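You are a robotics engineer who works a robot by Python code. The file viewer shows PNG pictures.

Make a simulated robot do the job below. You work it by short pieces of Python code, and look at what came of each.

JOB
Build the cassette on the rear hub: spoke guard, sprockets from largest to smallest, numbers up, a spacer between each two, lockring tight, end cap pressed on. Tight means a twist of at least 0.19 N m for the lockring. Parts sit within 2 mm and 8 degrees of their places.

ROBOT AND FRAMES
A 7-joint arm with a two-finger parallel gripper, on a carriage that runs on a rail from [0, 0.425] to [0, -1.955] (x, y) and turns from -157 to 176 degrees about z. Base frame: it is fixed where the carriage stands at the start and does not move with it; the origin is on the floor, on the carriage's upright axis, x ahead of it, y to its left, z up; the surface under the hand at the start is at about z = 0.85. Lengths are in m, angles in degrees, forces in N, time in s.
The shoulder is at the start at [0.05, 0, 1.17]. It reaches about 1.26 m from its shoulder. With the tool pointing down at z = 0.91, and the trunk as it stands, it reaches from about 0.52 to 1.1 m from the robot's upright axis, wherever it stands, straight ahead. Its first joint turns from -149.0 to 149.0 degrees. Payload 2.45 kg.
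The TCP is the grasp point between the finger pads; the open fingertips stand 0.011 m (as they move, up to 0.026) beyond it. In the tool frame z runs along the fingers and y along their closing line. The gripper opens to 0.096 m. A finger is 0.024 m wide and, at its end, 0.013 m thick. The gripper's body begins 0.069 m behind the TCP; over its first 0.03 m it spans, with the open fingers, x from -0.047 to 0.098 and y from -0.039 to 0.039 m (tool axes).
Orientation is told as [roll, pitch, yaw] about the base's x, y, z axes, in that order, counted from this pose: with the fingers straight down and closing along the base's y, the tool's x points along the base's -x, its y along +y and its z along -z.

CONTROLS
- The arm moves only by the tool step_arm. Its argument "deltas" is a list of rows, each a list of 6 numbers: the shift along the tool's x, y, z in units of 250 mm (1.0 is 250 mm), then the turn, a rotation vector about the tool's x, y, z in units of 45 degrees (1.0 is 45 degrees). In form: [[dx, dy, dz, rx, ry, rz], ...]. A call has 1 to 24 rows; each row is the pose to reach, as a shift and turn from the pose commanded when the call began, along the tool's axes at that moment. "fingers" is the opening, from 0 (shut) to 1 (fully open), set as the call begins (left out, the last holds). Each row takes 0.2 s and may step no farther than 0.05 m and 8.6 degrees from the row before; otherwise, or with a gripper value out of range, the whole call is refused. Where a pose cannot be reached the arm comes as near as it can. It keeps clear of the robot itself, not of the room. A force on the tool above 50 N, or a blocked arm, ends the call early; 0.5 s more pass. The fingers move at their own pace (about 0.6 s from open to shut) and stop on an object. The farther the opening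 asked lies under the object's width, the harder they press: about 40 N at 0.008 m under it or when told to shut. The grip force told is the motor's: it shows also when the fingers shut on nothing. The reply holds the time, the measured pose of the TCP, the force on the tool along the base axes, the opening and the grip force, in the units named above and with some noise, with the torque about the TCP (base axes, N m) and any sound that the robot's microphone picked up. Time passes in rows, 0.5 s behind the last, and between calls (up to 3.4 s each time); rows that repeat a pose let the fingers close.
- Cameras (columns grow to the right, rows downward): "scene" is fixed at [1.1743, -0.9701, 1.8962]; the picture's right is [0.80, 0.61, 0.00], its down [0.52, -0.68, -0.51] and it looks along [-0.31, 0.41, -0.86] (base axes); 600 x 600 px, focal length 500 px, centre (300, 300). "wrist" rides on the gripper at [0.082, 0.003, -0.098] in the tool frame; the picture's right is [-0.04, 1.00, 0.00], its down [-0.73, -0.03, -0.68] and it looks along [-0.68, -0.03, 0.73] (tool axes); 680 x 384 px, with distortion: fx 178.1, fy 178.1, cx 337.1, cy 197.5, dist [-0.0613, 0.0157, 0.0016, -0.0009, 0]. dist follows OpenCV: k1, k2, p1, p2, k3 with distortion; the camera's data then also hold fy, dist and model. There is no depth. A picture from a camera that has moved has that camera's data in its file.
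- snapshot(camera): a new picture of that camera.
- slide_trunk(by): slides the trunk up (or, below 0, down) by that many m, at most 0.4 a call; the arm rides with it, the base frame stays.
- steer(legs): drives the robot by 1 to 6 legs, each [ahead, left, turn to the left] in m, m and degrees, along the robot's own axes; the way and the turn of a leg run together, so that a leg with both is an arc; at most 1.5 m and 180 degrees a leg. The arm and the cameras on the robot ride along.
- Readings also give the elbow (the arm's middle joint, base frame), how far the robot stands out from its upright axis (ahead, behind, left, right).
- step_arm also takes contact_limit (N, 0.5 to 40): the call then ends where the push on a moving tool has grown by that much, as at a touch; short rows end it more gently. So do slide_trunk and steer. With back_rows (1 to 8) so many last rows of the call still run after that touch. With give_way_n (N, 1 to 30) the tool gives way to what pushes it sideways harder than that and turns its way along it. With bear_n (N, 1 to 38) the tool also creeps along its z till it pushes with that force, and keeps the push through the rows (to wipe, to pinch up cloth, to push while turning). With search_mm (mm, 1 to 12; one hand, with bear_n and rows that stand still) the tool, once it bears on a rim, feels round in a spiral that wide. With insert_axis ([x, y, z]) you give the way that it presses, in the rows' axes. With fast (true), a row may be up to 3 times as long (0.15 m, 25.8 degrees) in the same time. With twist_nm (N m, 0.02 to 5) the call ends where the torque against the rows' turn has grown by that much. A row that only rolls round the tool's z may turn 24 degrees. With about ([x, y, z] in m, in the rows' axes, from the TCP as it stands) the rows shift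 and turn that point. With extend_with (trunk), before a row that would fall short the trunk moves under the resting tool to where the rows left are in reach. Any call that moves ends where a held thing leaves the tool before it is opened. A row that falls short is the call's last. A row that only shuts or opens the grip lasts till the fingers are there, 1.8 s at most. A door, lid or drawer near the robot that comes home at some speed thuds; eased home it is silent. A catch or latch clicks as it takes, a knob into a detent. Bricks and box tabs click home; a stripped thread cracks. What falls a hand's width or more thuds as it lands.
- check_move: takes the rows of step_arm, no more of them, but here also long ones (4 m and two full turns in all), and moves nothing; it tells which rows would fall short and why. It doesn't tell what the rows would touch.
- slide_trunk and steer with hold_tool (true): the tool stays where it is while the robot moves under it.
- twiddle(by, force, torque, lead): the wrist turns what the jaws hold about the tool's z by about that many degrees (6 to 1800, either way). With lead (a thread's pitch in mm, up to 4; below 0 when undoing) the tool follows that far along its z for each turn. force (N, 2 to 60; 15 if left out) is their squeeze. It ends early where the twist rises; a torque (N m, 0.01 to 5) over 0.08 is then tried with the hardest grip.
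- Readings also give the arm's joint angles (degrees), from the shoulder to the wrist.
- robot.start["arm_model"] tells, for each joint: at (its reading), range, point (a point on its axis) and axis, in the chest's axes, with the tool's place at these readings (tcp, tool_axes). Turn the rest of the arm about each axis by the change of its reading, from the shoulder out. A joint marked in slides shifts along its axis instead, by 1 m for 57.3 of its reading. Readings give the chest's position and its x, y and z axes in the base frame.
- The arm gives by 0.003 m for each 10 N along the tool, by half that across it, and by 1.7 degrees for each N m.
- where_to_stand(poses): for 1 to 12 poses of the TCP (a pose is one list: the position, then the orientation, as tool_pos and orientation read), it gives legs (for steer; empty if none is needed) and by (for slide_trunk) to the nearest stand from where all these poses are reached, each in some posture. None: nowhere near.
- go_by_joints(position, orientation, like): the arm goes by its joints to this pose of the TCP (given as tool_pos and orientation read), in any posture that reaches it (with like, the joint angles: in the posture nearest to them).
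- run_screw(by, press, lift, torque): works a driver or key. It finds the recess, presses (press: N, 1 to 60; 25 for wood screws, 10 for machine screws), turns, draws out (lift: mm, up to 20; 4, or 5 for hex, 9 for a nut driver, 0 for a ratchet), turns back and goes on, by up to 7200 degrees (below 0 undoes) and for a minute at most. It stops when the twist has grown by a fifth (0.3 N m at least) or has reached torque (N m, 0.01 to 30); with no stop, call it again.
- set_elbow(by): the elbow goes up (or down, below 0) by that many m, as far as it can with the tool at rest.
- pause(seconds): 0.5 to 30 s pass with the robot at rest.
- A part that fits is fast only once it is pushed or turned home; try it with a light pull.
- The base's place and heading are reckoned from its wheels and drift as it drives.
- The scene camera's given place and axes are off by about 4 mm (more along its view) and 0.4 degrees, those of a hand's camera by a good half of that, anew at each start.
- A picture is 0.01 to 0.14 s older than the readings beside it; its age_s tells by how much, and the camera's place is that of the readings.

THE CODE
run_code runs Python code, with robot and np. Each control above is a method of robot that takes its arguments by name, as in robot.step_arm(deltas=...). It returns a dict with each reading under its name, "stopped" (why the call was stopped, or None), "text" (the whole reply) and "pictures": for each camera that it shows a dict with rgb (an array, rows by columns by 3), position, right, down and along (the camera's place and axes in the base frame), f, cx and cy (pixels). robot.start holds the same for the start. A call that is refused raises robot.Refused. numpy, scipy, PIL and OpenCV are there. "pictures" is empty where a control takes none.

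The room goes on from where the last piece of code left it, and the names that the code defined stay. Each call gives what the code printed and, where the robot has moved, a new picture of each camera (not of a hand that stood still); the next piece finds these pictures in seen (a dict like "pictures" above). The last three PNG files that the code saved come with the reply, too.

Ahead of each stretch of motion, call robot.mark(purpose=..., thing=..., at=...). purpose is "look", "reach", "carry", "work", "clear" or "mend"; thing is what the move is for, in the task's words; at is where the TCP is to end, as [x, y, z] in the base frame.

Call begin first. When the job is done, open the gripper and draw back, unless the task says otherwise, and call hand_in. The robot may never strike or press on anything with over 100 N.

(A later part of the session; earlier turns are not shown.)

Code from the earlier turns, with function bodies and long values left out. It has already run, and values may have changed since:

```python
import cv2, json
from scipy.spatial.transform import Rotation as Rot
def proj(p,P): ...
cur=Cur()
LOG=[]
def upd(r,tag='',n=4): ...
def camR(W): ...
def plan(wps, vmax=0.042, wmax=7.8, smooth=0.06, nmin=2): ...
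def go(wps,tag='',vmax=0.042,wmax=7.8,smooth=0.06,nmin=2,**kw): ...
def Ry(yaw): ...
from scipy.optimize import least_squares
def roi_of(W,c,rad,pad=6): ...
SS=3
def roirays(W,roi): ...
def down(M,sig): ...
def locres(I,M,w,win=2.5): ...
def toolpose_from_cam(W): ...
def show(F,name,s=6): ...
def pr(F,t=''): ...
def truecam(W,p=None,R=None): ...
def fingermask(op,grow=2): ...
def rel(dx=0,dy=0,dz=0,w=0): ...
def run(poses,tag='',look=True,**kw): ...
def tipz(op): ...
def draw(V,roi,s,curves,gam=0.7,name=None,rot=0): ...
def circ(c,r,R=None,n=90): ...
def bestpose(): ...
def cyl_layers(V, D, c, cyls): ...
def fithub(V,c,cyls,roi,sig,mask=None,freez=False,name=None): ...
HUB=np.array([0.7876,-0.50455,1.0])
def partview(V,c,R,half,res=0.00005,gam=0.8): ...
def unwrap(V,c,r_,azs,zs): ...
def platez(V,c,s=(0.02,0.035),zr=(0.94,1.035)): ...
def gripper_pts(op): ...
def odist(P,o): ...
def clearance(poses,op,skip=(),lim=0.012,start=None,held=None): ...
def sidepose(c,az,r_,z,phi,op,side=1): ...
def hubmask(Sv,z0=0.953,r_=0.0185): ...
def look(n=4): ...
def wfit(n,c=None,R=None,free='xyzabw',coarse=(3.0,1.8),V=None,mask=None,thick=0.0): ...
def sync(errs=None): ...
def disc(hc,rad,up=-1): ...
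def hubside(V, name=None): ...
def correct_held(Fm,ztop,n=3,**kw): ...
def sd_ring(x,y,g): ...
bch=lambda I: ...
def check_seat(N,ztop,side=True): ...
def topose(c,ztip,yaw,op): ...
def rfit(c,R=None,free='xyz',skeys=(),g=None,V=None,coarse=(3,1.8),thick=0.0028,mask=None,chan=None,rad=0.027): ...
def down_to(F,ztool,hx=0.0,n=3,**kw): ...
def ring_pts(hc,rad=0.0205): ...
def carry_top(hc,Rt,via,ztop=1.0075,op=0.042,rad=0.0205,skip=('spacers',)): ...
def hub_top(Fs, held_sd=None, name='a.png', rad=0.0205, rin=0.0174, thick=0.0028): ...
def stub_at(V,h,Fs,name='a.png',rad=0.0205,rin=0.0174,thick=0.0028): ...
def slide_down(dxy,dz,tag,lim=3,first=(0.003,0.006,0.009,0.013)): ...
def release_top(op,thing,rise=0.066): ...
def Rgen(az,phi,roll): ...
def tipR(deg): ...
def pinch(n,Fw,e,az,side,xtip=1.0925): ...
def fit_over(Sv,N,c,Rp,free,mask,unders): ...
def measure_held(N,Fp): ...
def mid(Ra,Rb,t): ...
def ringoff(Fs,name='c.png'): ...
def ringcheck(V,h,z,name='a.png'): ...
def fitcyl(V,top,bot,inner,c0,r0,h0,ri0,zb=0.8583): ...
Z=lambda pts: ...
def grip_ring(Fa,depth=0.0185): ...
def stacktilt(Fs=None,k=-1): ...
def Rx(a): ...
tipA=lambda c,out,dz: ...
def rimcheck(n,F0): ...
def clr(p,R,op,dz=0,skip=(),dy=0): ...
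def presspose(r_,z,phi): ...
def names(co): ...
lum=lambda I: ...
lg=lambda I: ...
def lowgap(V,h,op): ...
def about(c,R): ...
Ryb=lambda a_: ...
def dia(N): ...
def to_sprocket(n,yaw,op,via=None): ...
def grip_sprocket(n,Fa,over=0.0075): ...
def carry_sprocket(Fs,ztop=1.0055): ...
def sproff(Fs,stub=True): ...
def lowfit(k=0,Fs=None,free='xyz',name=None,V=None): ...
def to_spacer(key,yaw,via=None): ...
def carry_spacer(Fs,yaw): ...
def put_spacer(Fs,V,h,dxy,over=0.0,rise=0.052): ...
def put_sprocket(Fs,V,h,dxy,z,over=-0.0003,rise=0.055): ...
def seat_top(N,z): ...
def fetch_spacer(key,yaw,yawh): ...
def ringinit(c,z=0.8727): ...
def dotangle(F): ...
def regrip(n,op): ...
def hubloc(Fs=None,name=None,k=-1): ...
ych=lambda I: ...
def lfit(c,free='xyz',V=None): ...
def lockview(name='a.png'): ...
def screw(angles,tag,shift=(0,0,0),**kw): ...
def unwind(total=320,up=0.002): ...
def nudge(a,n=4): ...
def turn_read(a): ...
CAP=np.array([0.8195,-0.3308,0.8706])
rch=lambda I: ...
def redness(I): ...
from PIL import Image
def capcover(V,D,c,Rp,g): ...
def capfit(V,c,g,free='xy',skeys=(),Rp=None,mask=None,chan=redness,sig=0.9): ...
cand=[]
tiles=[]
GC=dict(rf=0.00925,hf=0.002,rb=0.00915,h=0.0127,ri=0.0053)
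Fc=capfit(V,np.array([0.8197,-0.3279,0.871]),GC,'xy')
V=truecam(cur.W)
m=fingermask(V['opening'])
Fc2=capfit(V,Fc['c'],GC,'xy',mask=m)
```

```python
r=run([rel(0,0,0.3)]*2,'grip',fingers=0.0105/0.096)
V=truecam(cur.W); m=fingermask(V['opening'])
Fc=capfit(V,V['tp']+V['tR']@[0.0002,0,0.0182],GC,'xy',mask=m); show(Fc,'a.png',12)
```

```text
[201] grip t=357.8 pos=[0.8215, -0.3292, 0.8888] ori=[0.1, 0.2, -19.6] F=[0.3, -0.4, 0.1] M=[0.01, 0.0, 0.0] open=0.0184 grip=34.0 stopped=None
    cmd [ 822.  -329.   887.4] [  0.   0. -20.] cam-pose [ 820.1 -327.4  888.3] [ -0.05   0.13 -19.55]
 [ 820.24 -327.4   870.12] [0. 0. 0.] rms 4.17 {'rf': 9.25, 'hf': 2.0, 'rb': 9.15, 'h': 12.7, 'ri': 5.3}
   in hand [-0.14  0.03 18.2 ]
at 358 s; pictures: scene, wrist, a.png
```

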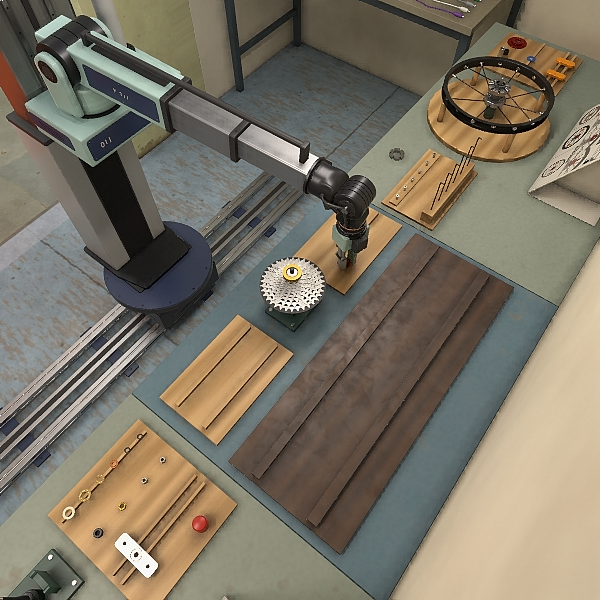

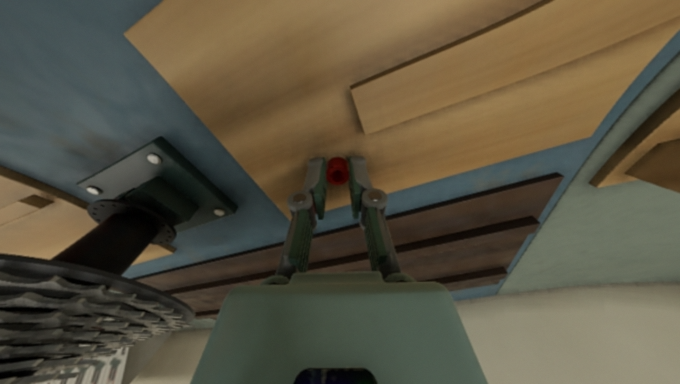

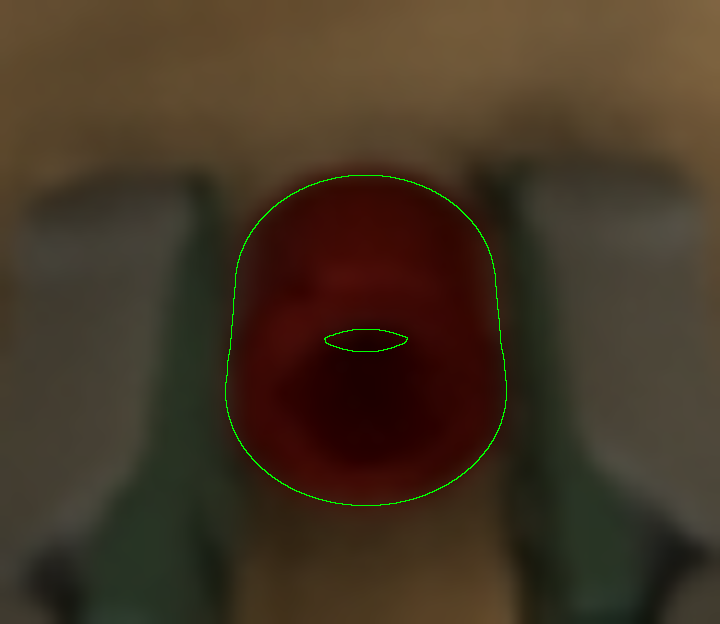

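```python
hc=np.array([0.0,0.0,0.0182]); Rt=Ry(-20)
ph=np.r_[HUB[:2]+[0.0005,0],1.0138+0.005+0.0127+0.0182]
p0=cur.p.copy()
ps=plan([(p0+[0,0,0.06],Rt),(p0+[-0.006,-0.03,0.15],Rt),(ph+[0.008,0.045,0.028],Rt),(ph+[0,0,0.02],Rt)],vmax=0.04,smooth=0.07)+[(ph+[0,0,z],Rt) for z in (0.011,0.004,0)]
a=np.linspace(0,2*np.pi,16,endpoint=False); held=np.array([[0.0093*np.cos(t),0.0093*np.sin(t),z] for t in a for z in (0.018,0.031)])
clearance(ps,0.0184,lim=0.025,held=held)
robot.mark(purpose='carry',thing='end cap',at=list(ph-[0,0,0.019]))
r=run(ps,'over axle')
V=truecam(cur.W); m=fingermask(V['opening'])
Fc=capfit(V,V['tp']+V['tR']@hc,GC,'xy',mask=m)
Fk=dict(Fc); Fk['rad']=0.0093
V,h=hubloc(); print(h)
cb=V['tp']+V['tR']@(Fc['hc']+[0,0,0.0127]); print('cap bottom - hub',((cb-h)*1000).round(2))
draw(V,(300,115,375,195),11,[(circ(V['tp']+V['tR']@Fc['hc'],0.0093),(0,255,0)),(circ(cb,0.0093),(0,255,0)),(circ(h+[0,0,0.001],0.0206),(0,255,255)),(circ(h,0.0122),(255,255,0)),(circ(h,0.0045),(255,255,0)),(circ(h+[0,0,0.0138],0.0045),(255,255,0))],gam=0.7,name='a.png')
```

```text
clearance: {'held-board2': (np.float64(1.3), 0), 'finger-board2': (np.float64(5.2), 0), 'held-axle': (np.float64(5.3), 12), 'held-table': (np.float64(7.3), 0), 'finger-axle': (np.float64(8.6), 12), 'finger-table': (np.float64(11.2), 0), 'finger-small': (np.float64(16.4), 0), 'held-lock': (np.float64(17.5), 12), 'held-hub': (np.float64(18.7), 12), 'finger-lock': (np.float64(21.4), 12), 'finger-hub': (np.float64(22.6), 12), 'held-small': (np.float64(23.7), 0)}
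[202] over axle t=360.7 pos=[0.7897, -0.5064, 1.0502] ori=[0.1, 0.2, -19.6] F=[0.3, -0.1, 0.8] M=[0.01, 0.02, 0.0] open=0.0184 grip=33.2 stopped=None
    cmd [ 788.1 -504.6 1049.7] [  0.   0. -20.] cam-pose [ 788.3 -505.2 1048.8] [  0.01   0.14 -19.51]
 [ 788.17 -504.95 1030.6 ] [0. 0. 0.] rms 8.85 {'rf': 9.25, 'hf': 2.0, 'rb': 9.15, 'h': 12.7, 'ri': 5.3}
   in hand [ 0.14  0.22 18.2 ]
34 err [-0.13  0.74  0.21] [  0.    0.  -89.8] rms 7.3
[ 0.7875 -0.5038  1.0002]
cap bottom - hub [ 0.67 -1.12 17.69]
at 361 s; pictures: scene, wrist, a.png
```

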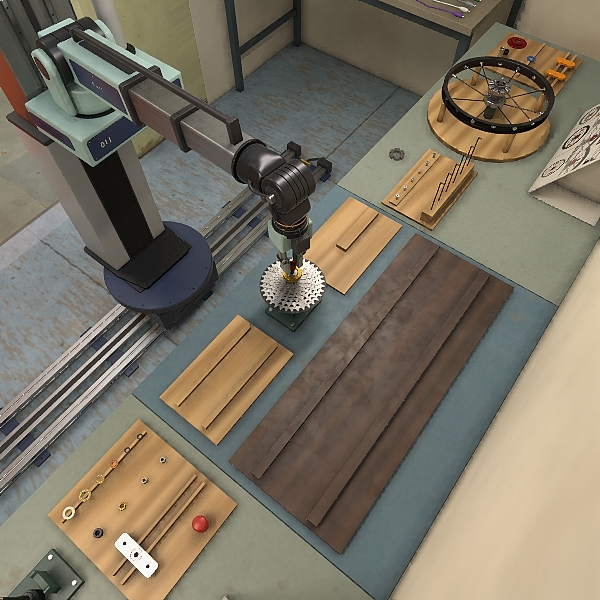

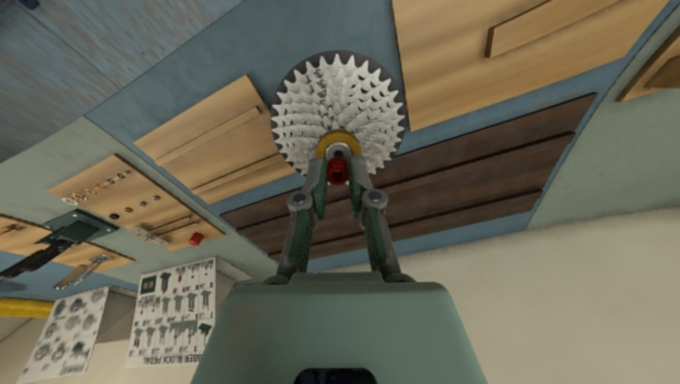

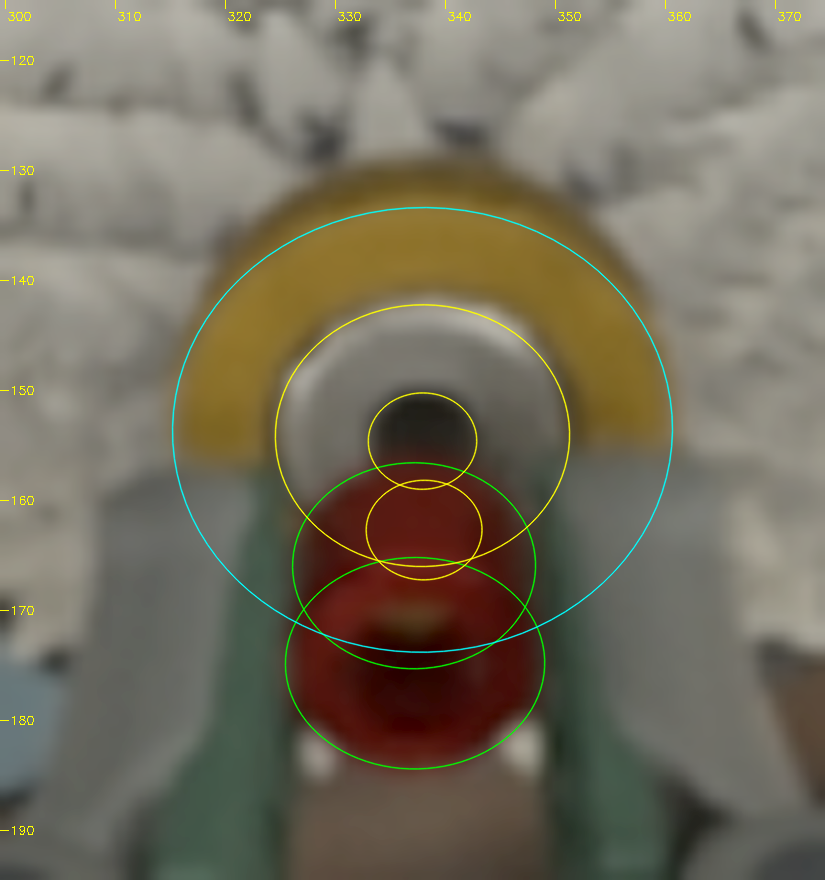

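```python
def capview(name='a.png'):
    V=truecam(cur.W); m=fingermask(V['opening'])
    F=capfit(V,V['tp']+V['tR']@hc,GC,'xy',mask=m)
    V,h=hubloc()
    cb=V['tp']+V['tR']@(hc+[0,0,0.0127]); print('cap bottom - hub',((cb-h)*1000).round(2))
    draw(V,(300,125,375,205),11,[(circ(V['tp']+V['tR']@hc,0.0093),(0,255,0)),(circ(cb,0.0093),(0,255,0)),(circ(h+[0,0,0.001],0.0206),(0,255,255)),(circ(h,0.0122),(255,255,0)),(circ(h+[0,0,0.0138],0.0045),(255,255,0))],gam=0.7,name=name)
    return V,h,cb-h
r=slide_down([-0.0006,0.0010],0.0165,'onto axle',lim=3.5,first=(0.001,0.003,0.005,0.008))
V,h,d=capview()
```

```text
[203] onto axle t=362.3 pos=[0.7873, -0.5049, 1.0445] ori=[0.1, 0.2, -19.6] F=[-0.4, -0.2, 0.2] M=[-0.03, -0.01, -0.03] open=0.0184 grip=33.2 stopped=stopped in row 5: the force on the tool changed by as much as was asked; the commanded pose now lies on the row's line, as far along as the tool got
    cmd [ 787.5 -503.6 1044.5] [  0.   0. -20.] cam-pose [ 786.3 -503.9 1044.2] [  0.03   0.02 -19.59]
 [ 785.81 -503.54 1025.97] [0. 0. 0.] rms 11.83 {'rf': 9.25, 'hf': 2.0, 'rb': 9.15, 'h': 12.7, 'ri': 5.3}
   in hand [ 0.59  0.13 18.2 ]
34 err [-1.26  0.4   0.67] [  0.    0.  -89.8] rms 7.6
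cap bottom - hub [-0.01  0.3  12.6 ]
at 362 s; pictures: scene, wrist, a.png
```

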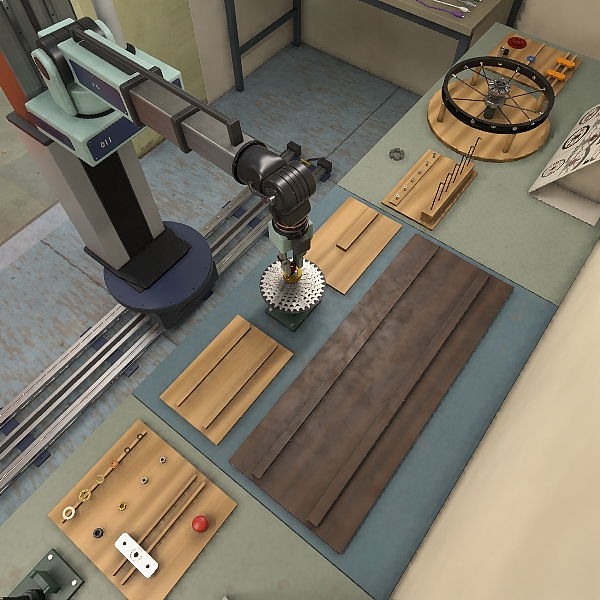

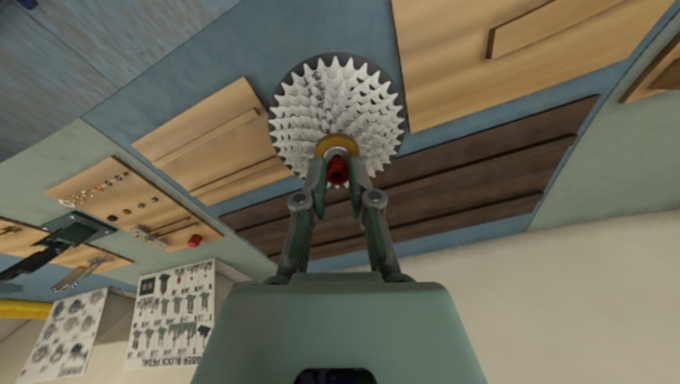

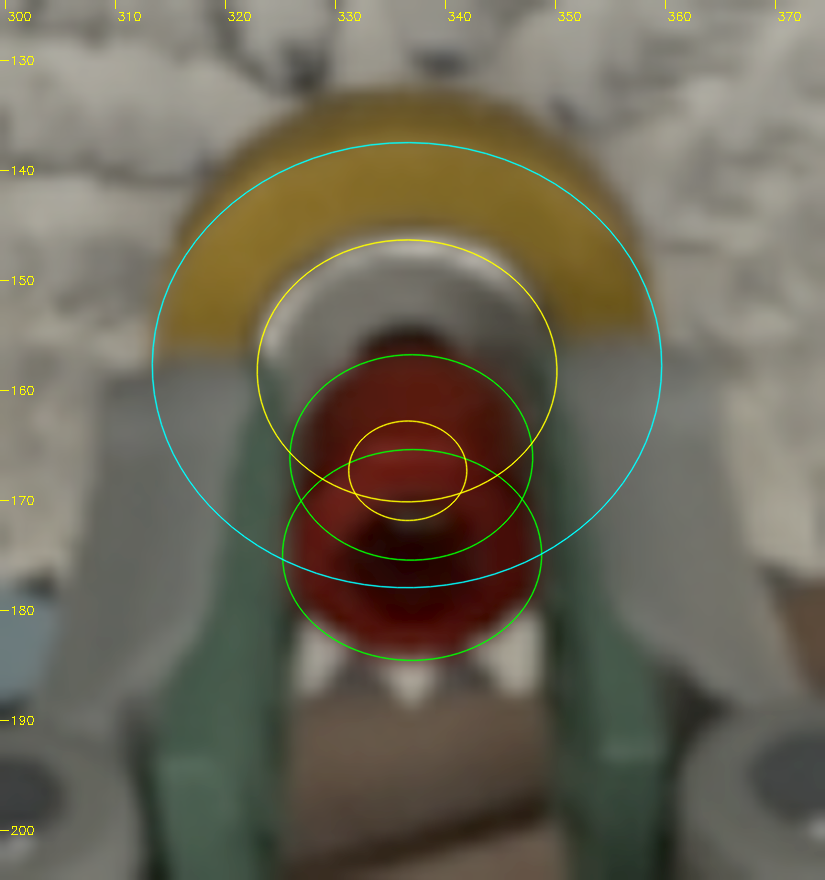

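```python
robot.mark(purpose='work',thing='end cap',at=list(cur.p-[0,0,0.0125]))
def press(bear,n=3,tag='press',**kw):
    r=robot.step_arm(deltas=[[0,0,0,0,0,0]]*n,bear_n=bear,**kw); W=upd(r,tag)
    print([l for l in r['text'].split('\n') if l.split(':')[0] not in ('clock','tool_pos','orientation','wrist_force','moment','opening','grip_force','joint angles','elbow','trunk travel left (down, up)','robot x, y, heading','stands out','chest position','chest axes',"joints allow a turn about the tool's z of")])
    q,Q=toolpose_from_cam(W); cur.p=0.5*(q+cur.mp)
    return r
r=press(15,3,'feel on',search_mm=2)
V,h,d=capview()
```

```text
[204] feel on t=365.1 pos=[0.7877, -0.5044, 1.0319] ori=[0.0, 0.1, -19.4] F=[0.5, -0.9, 1.8] M=[-0.01, 0.09, 0.09] open=0.0179 grip=31.2 stopped=stopped in row 3: it sank and bears again, or is held from two sides; the commanded pose is now the measured one
['mean force: [1.22, -0.73, 2.92]', 'the tool went since the first touch: [0.0003, -0.0002, 0.0]', 'heard: snap', 'stopped in row 3: it sank and bears again, or is held from two sides; the commanded pose is now the measured one']
 [ 787.82 -504.66 1012.88] [0. 0. 0.] rms 14.71 {'rf': 9.25, 'hf': 2.0, 'rb': 9.15, 'h': 12.7, 'ri': 5.3}
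   in hand [-0.83  0.09 18.2 ]
34 err [-0.67  0.16  1.09] [  0.    0.  -89.8] rms 7.3
cap bottom - hub [ 0.04 -0.07 -0.91]
at 365 s; pictures: scene, wrist, a.png
```

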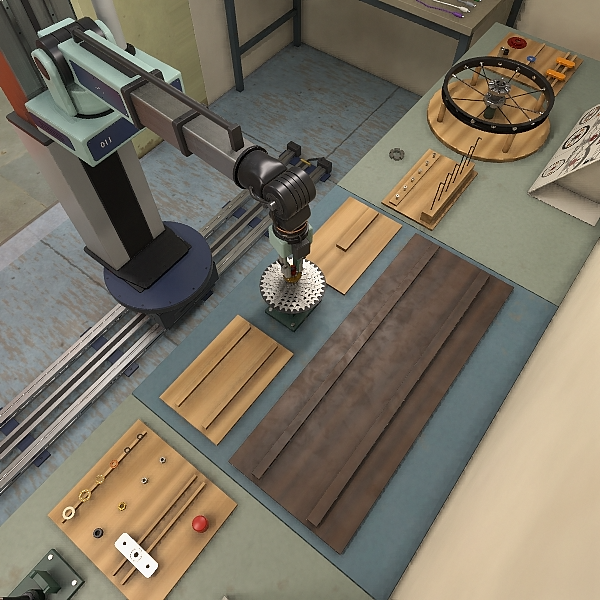

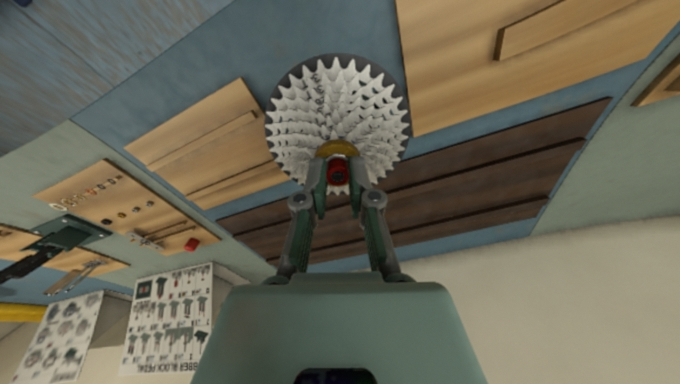

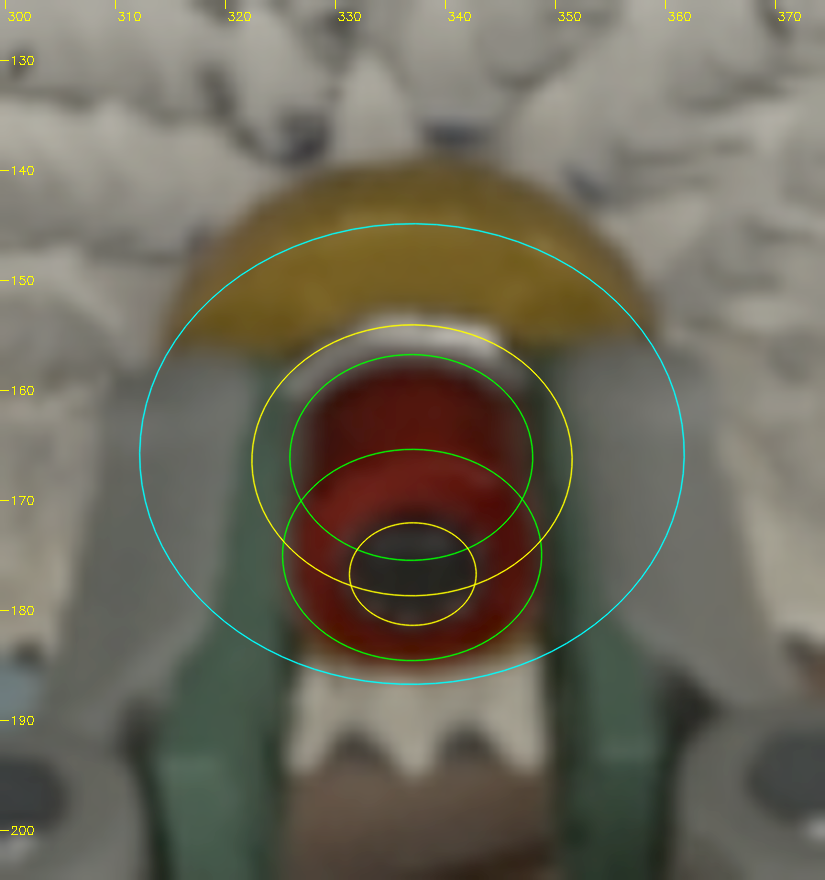

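```python
robot.mark(purpose='work',thing='end cap',at=list(cur.p+[0,0,0.0015]))
r=run([rel(0,0,-0.6),rel(0,0,-1.2),rel(0,0,-1.7),rel(0,0,-1.7),rel(0,0,-1.7)],'light pull',contact_limit=8)
V,h,d=capview()
```

```text
[205] light pull t=366.2 pos=[0.7878, -0.5044, 1.0318] ori=[-0.1, 0.2, -19.4] F=[-2.5, -1.9, -1.8] M=[-0.07, 0.12, 0.12] open=0.0179 grip=30.9 stopped=None
    ['mean force: [-1.8, -1.45, -2.8]']
    cmd [ 787.4 -504.4 1033.2] [  0.   0. -20.] cam-pose [ 786.6 -503.7 1031.2] [ -0.14   0.29 -19.48]
 [ 787.36 -503.92 1012.99] [0. 0. 0.] rms 14.20 {'rf': 9.25, 'hf': 2.0, 'rb': 9.15, 'h': 12.7, 'ri': 5.3}
   in hand [-0.92  0.12 18.2 ]
34 err [-1.19  0.97  1.25] [  0.    0.  -89.8] rms 7.5
cap bottom - hub [-0.02 -0.16 -0.96]
at 366 s; pictures: scene, wrist, a.png
```

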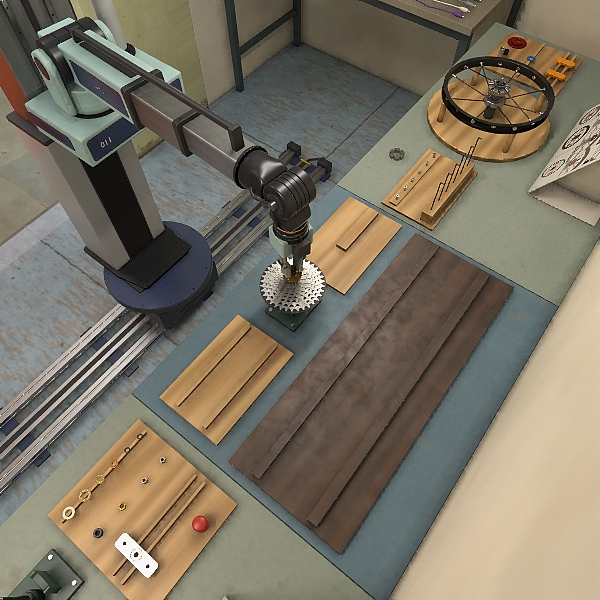

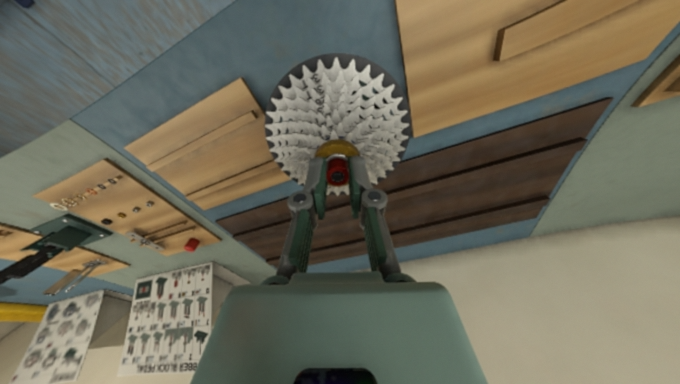

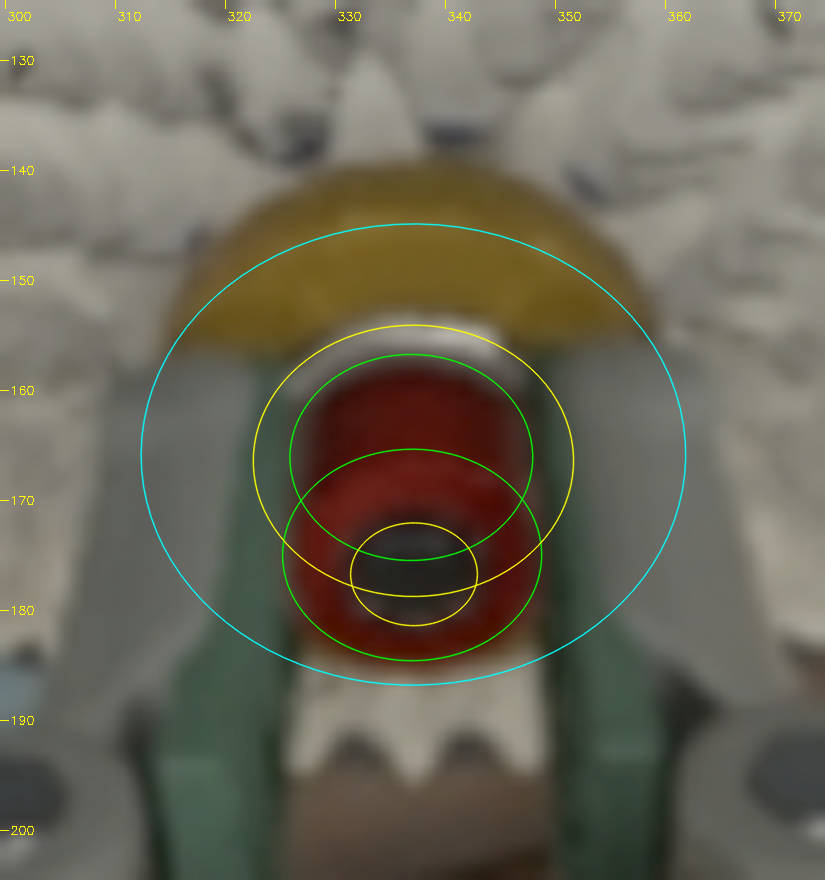

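```python
pe=cur.p+[-0.035,0.012,0.11]
robot.mark(purpose='clear',thing='end cap',at=list(pe))
run([rel(0,0,0.6)],'release',fingers=1.0,look=False)
r=go([(cur.p+[0,0,0.04],cur.R),(pe,cur.R)],'draw back',vmax=0.035)
V,h=hubloc(); print(h)
uv=proj(V,(h-[0,0,0.03])[None])[0].round().astype(int)
draw(V,(uv[0]-75,max(0,uv[1]-75),uv[0]+75,uv[1]+70),6,[],gam=0.8,name='a.png')
ss=[robot.snapshot(camera='scene')['pictures']['scene']['rgb'] for i in range(6)]
S=np.mean(ss,0).round().astype(np.uint8)
Image.fromarray(S[235:345,238:348]).resize((880,880),Image.BICUBIC).save('b.png')
Fe=capfit(V,h+[0,0,0.0127],GC,'xy')
print('cap - hub',((Fe['c']-h)*1000).round(2))
```

```text
[206] release t=367.4 pos=[0.7872, -0.5042, 1.031] ori=[0.0, 0.1, -19.3] F=[0.7, -0.1, 0.7] M=[-0.02, -0.03, 0.01] open=0.0954 grip=0.1 stopped=None
    cmd [ 787.4 -504.4 1032.6] [  0.   0. -20.] cam-pose [ 787.6 -502.8 1033.2] [  0.12   0.12 -19.17]
[207] draw back t=369.1 pos=[0.7515, -0.4935, 1.1426] ori=[0.0, 0.0, -19.3] F=[-0.5, 0.4, -0.2] M=[0.0, -0.02, -0.01] open=0.0954 grip=0.0 stopped=None
    cmd [ 752.4 -492.4 1143.2] [  0.   0. -20.] cam-pose [ 751.9 -491.4 1143.2] [  0.08   0.07 -19.29]
34 err [-1.09  1.53  1.05] [  0.    0.  -89.8] rms 8.8
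[ 0.7865 -0.503   1.0011]
 [ 788.32 -503.49 1013.75] [0. 0. 0.] rms 12.18 {'rf': 9.25, 'hf': 2.0, 'rb': 9.15, 'h': 12.7, 'ri': 5.3}
   in hand [-38.49   0.46 129.39]
cap - hub [ 1.81 -0.47 12.7 ]
at 369 s; pictures: scene, wrist, a.png, b.png
```

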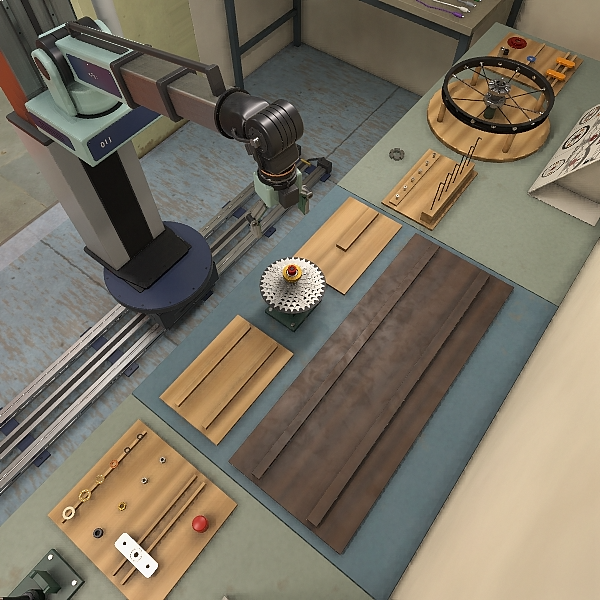

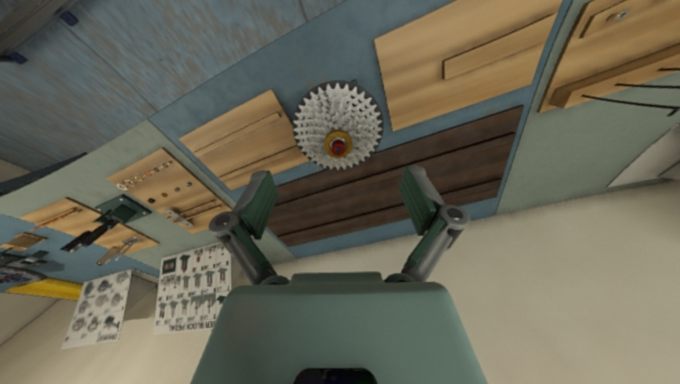

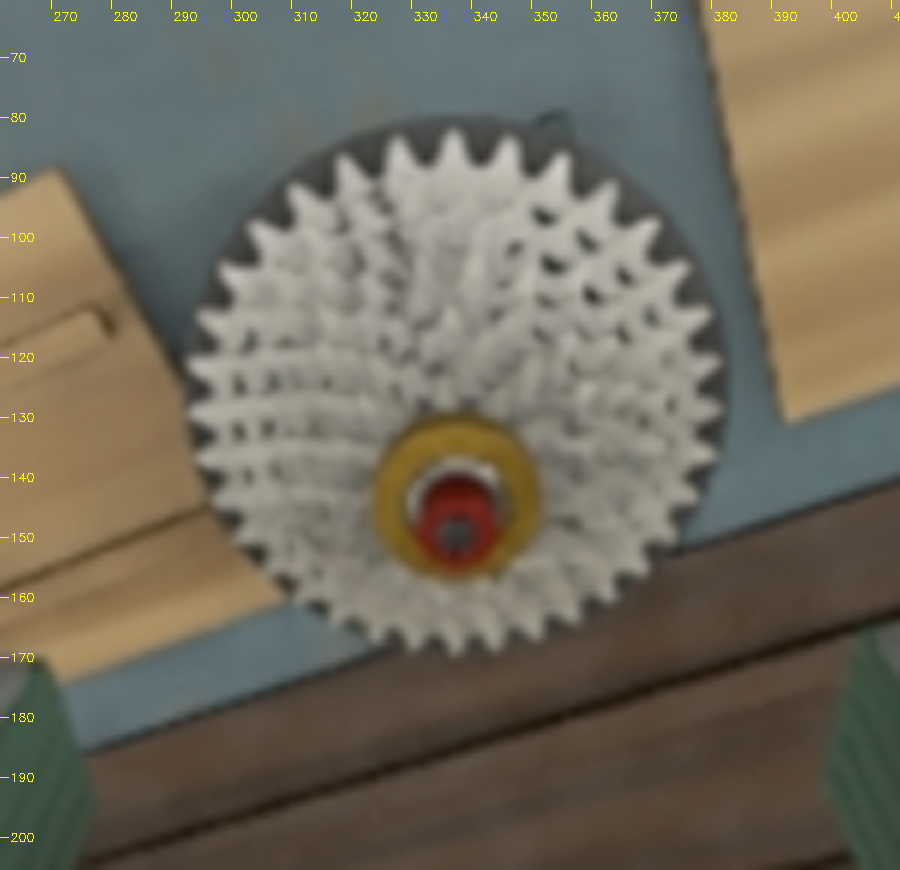

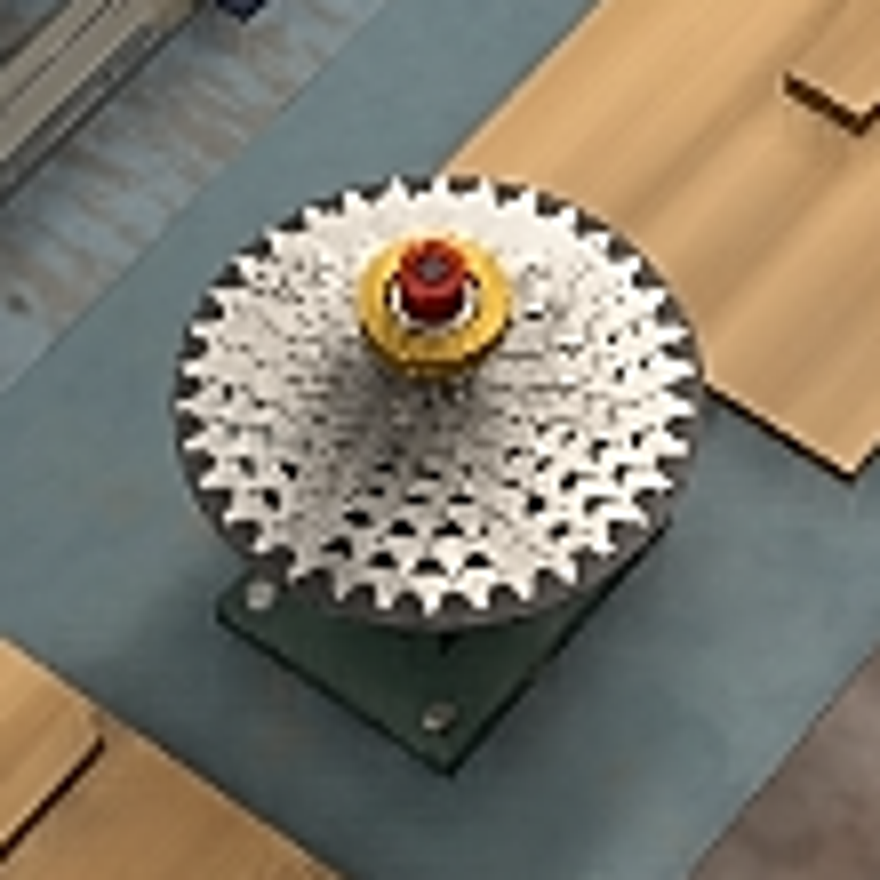

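```python
S0=robot.start['pictures']['scene']['rgb']
g=S.astype(float).mean()/S0.astype(float).mean()
D=np.abs(cv2.GaussianBlur(S.astype(float),(0,0),1)-g*cv2.GaussianBlur(S0.astype(float),(0,0),1)).max(2)
Image.fromarray(np.hstack([S0,S,np.repeat(np.clip(D*4,0,255).astype(np.uint8)[...,None],3,2)])).save('a.png')
```

```text
at 369 s; pictures: a.png
```

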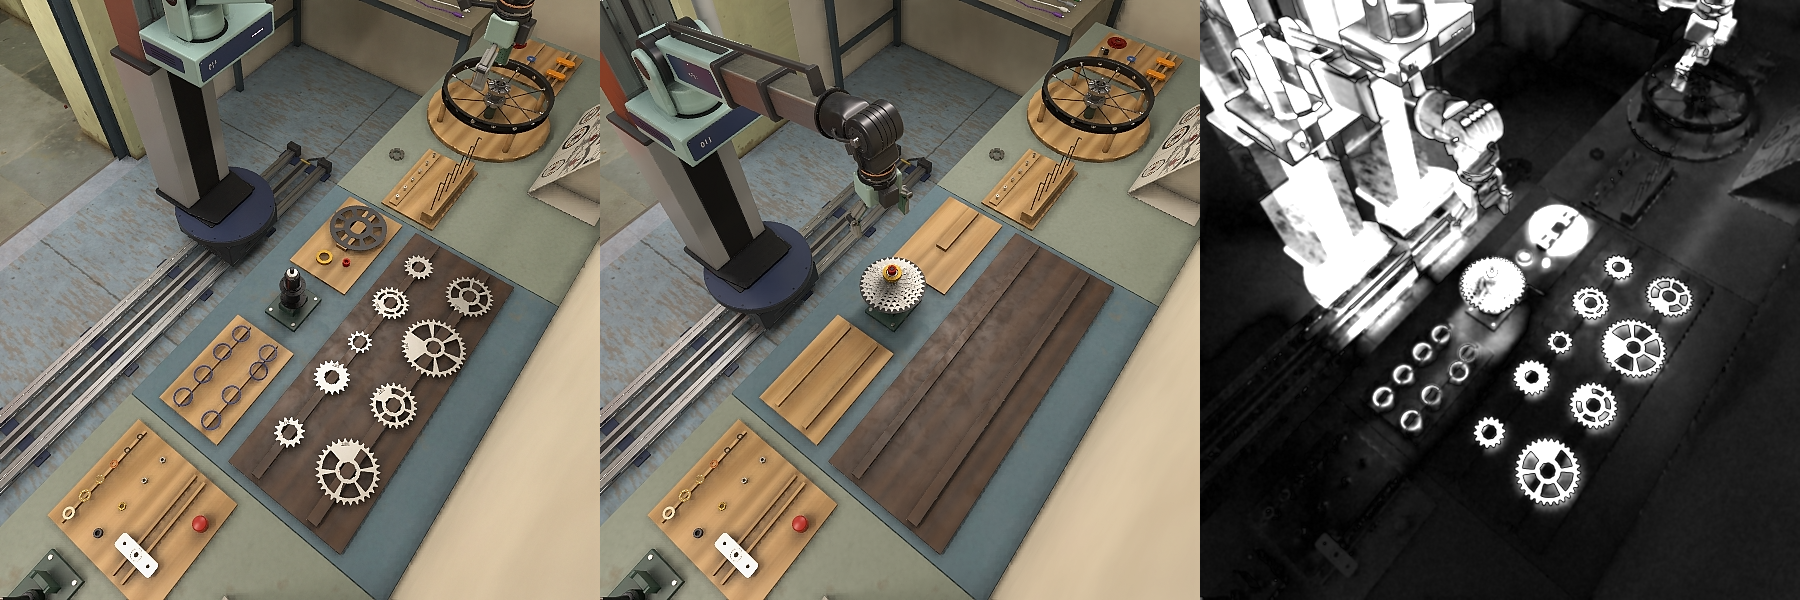

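Request:
hand_in()

```text
Handed in.
```

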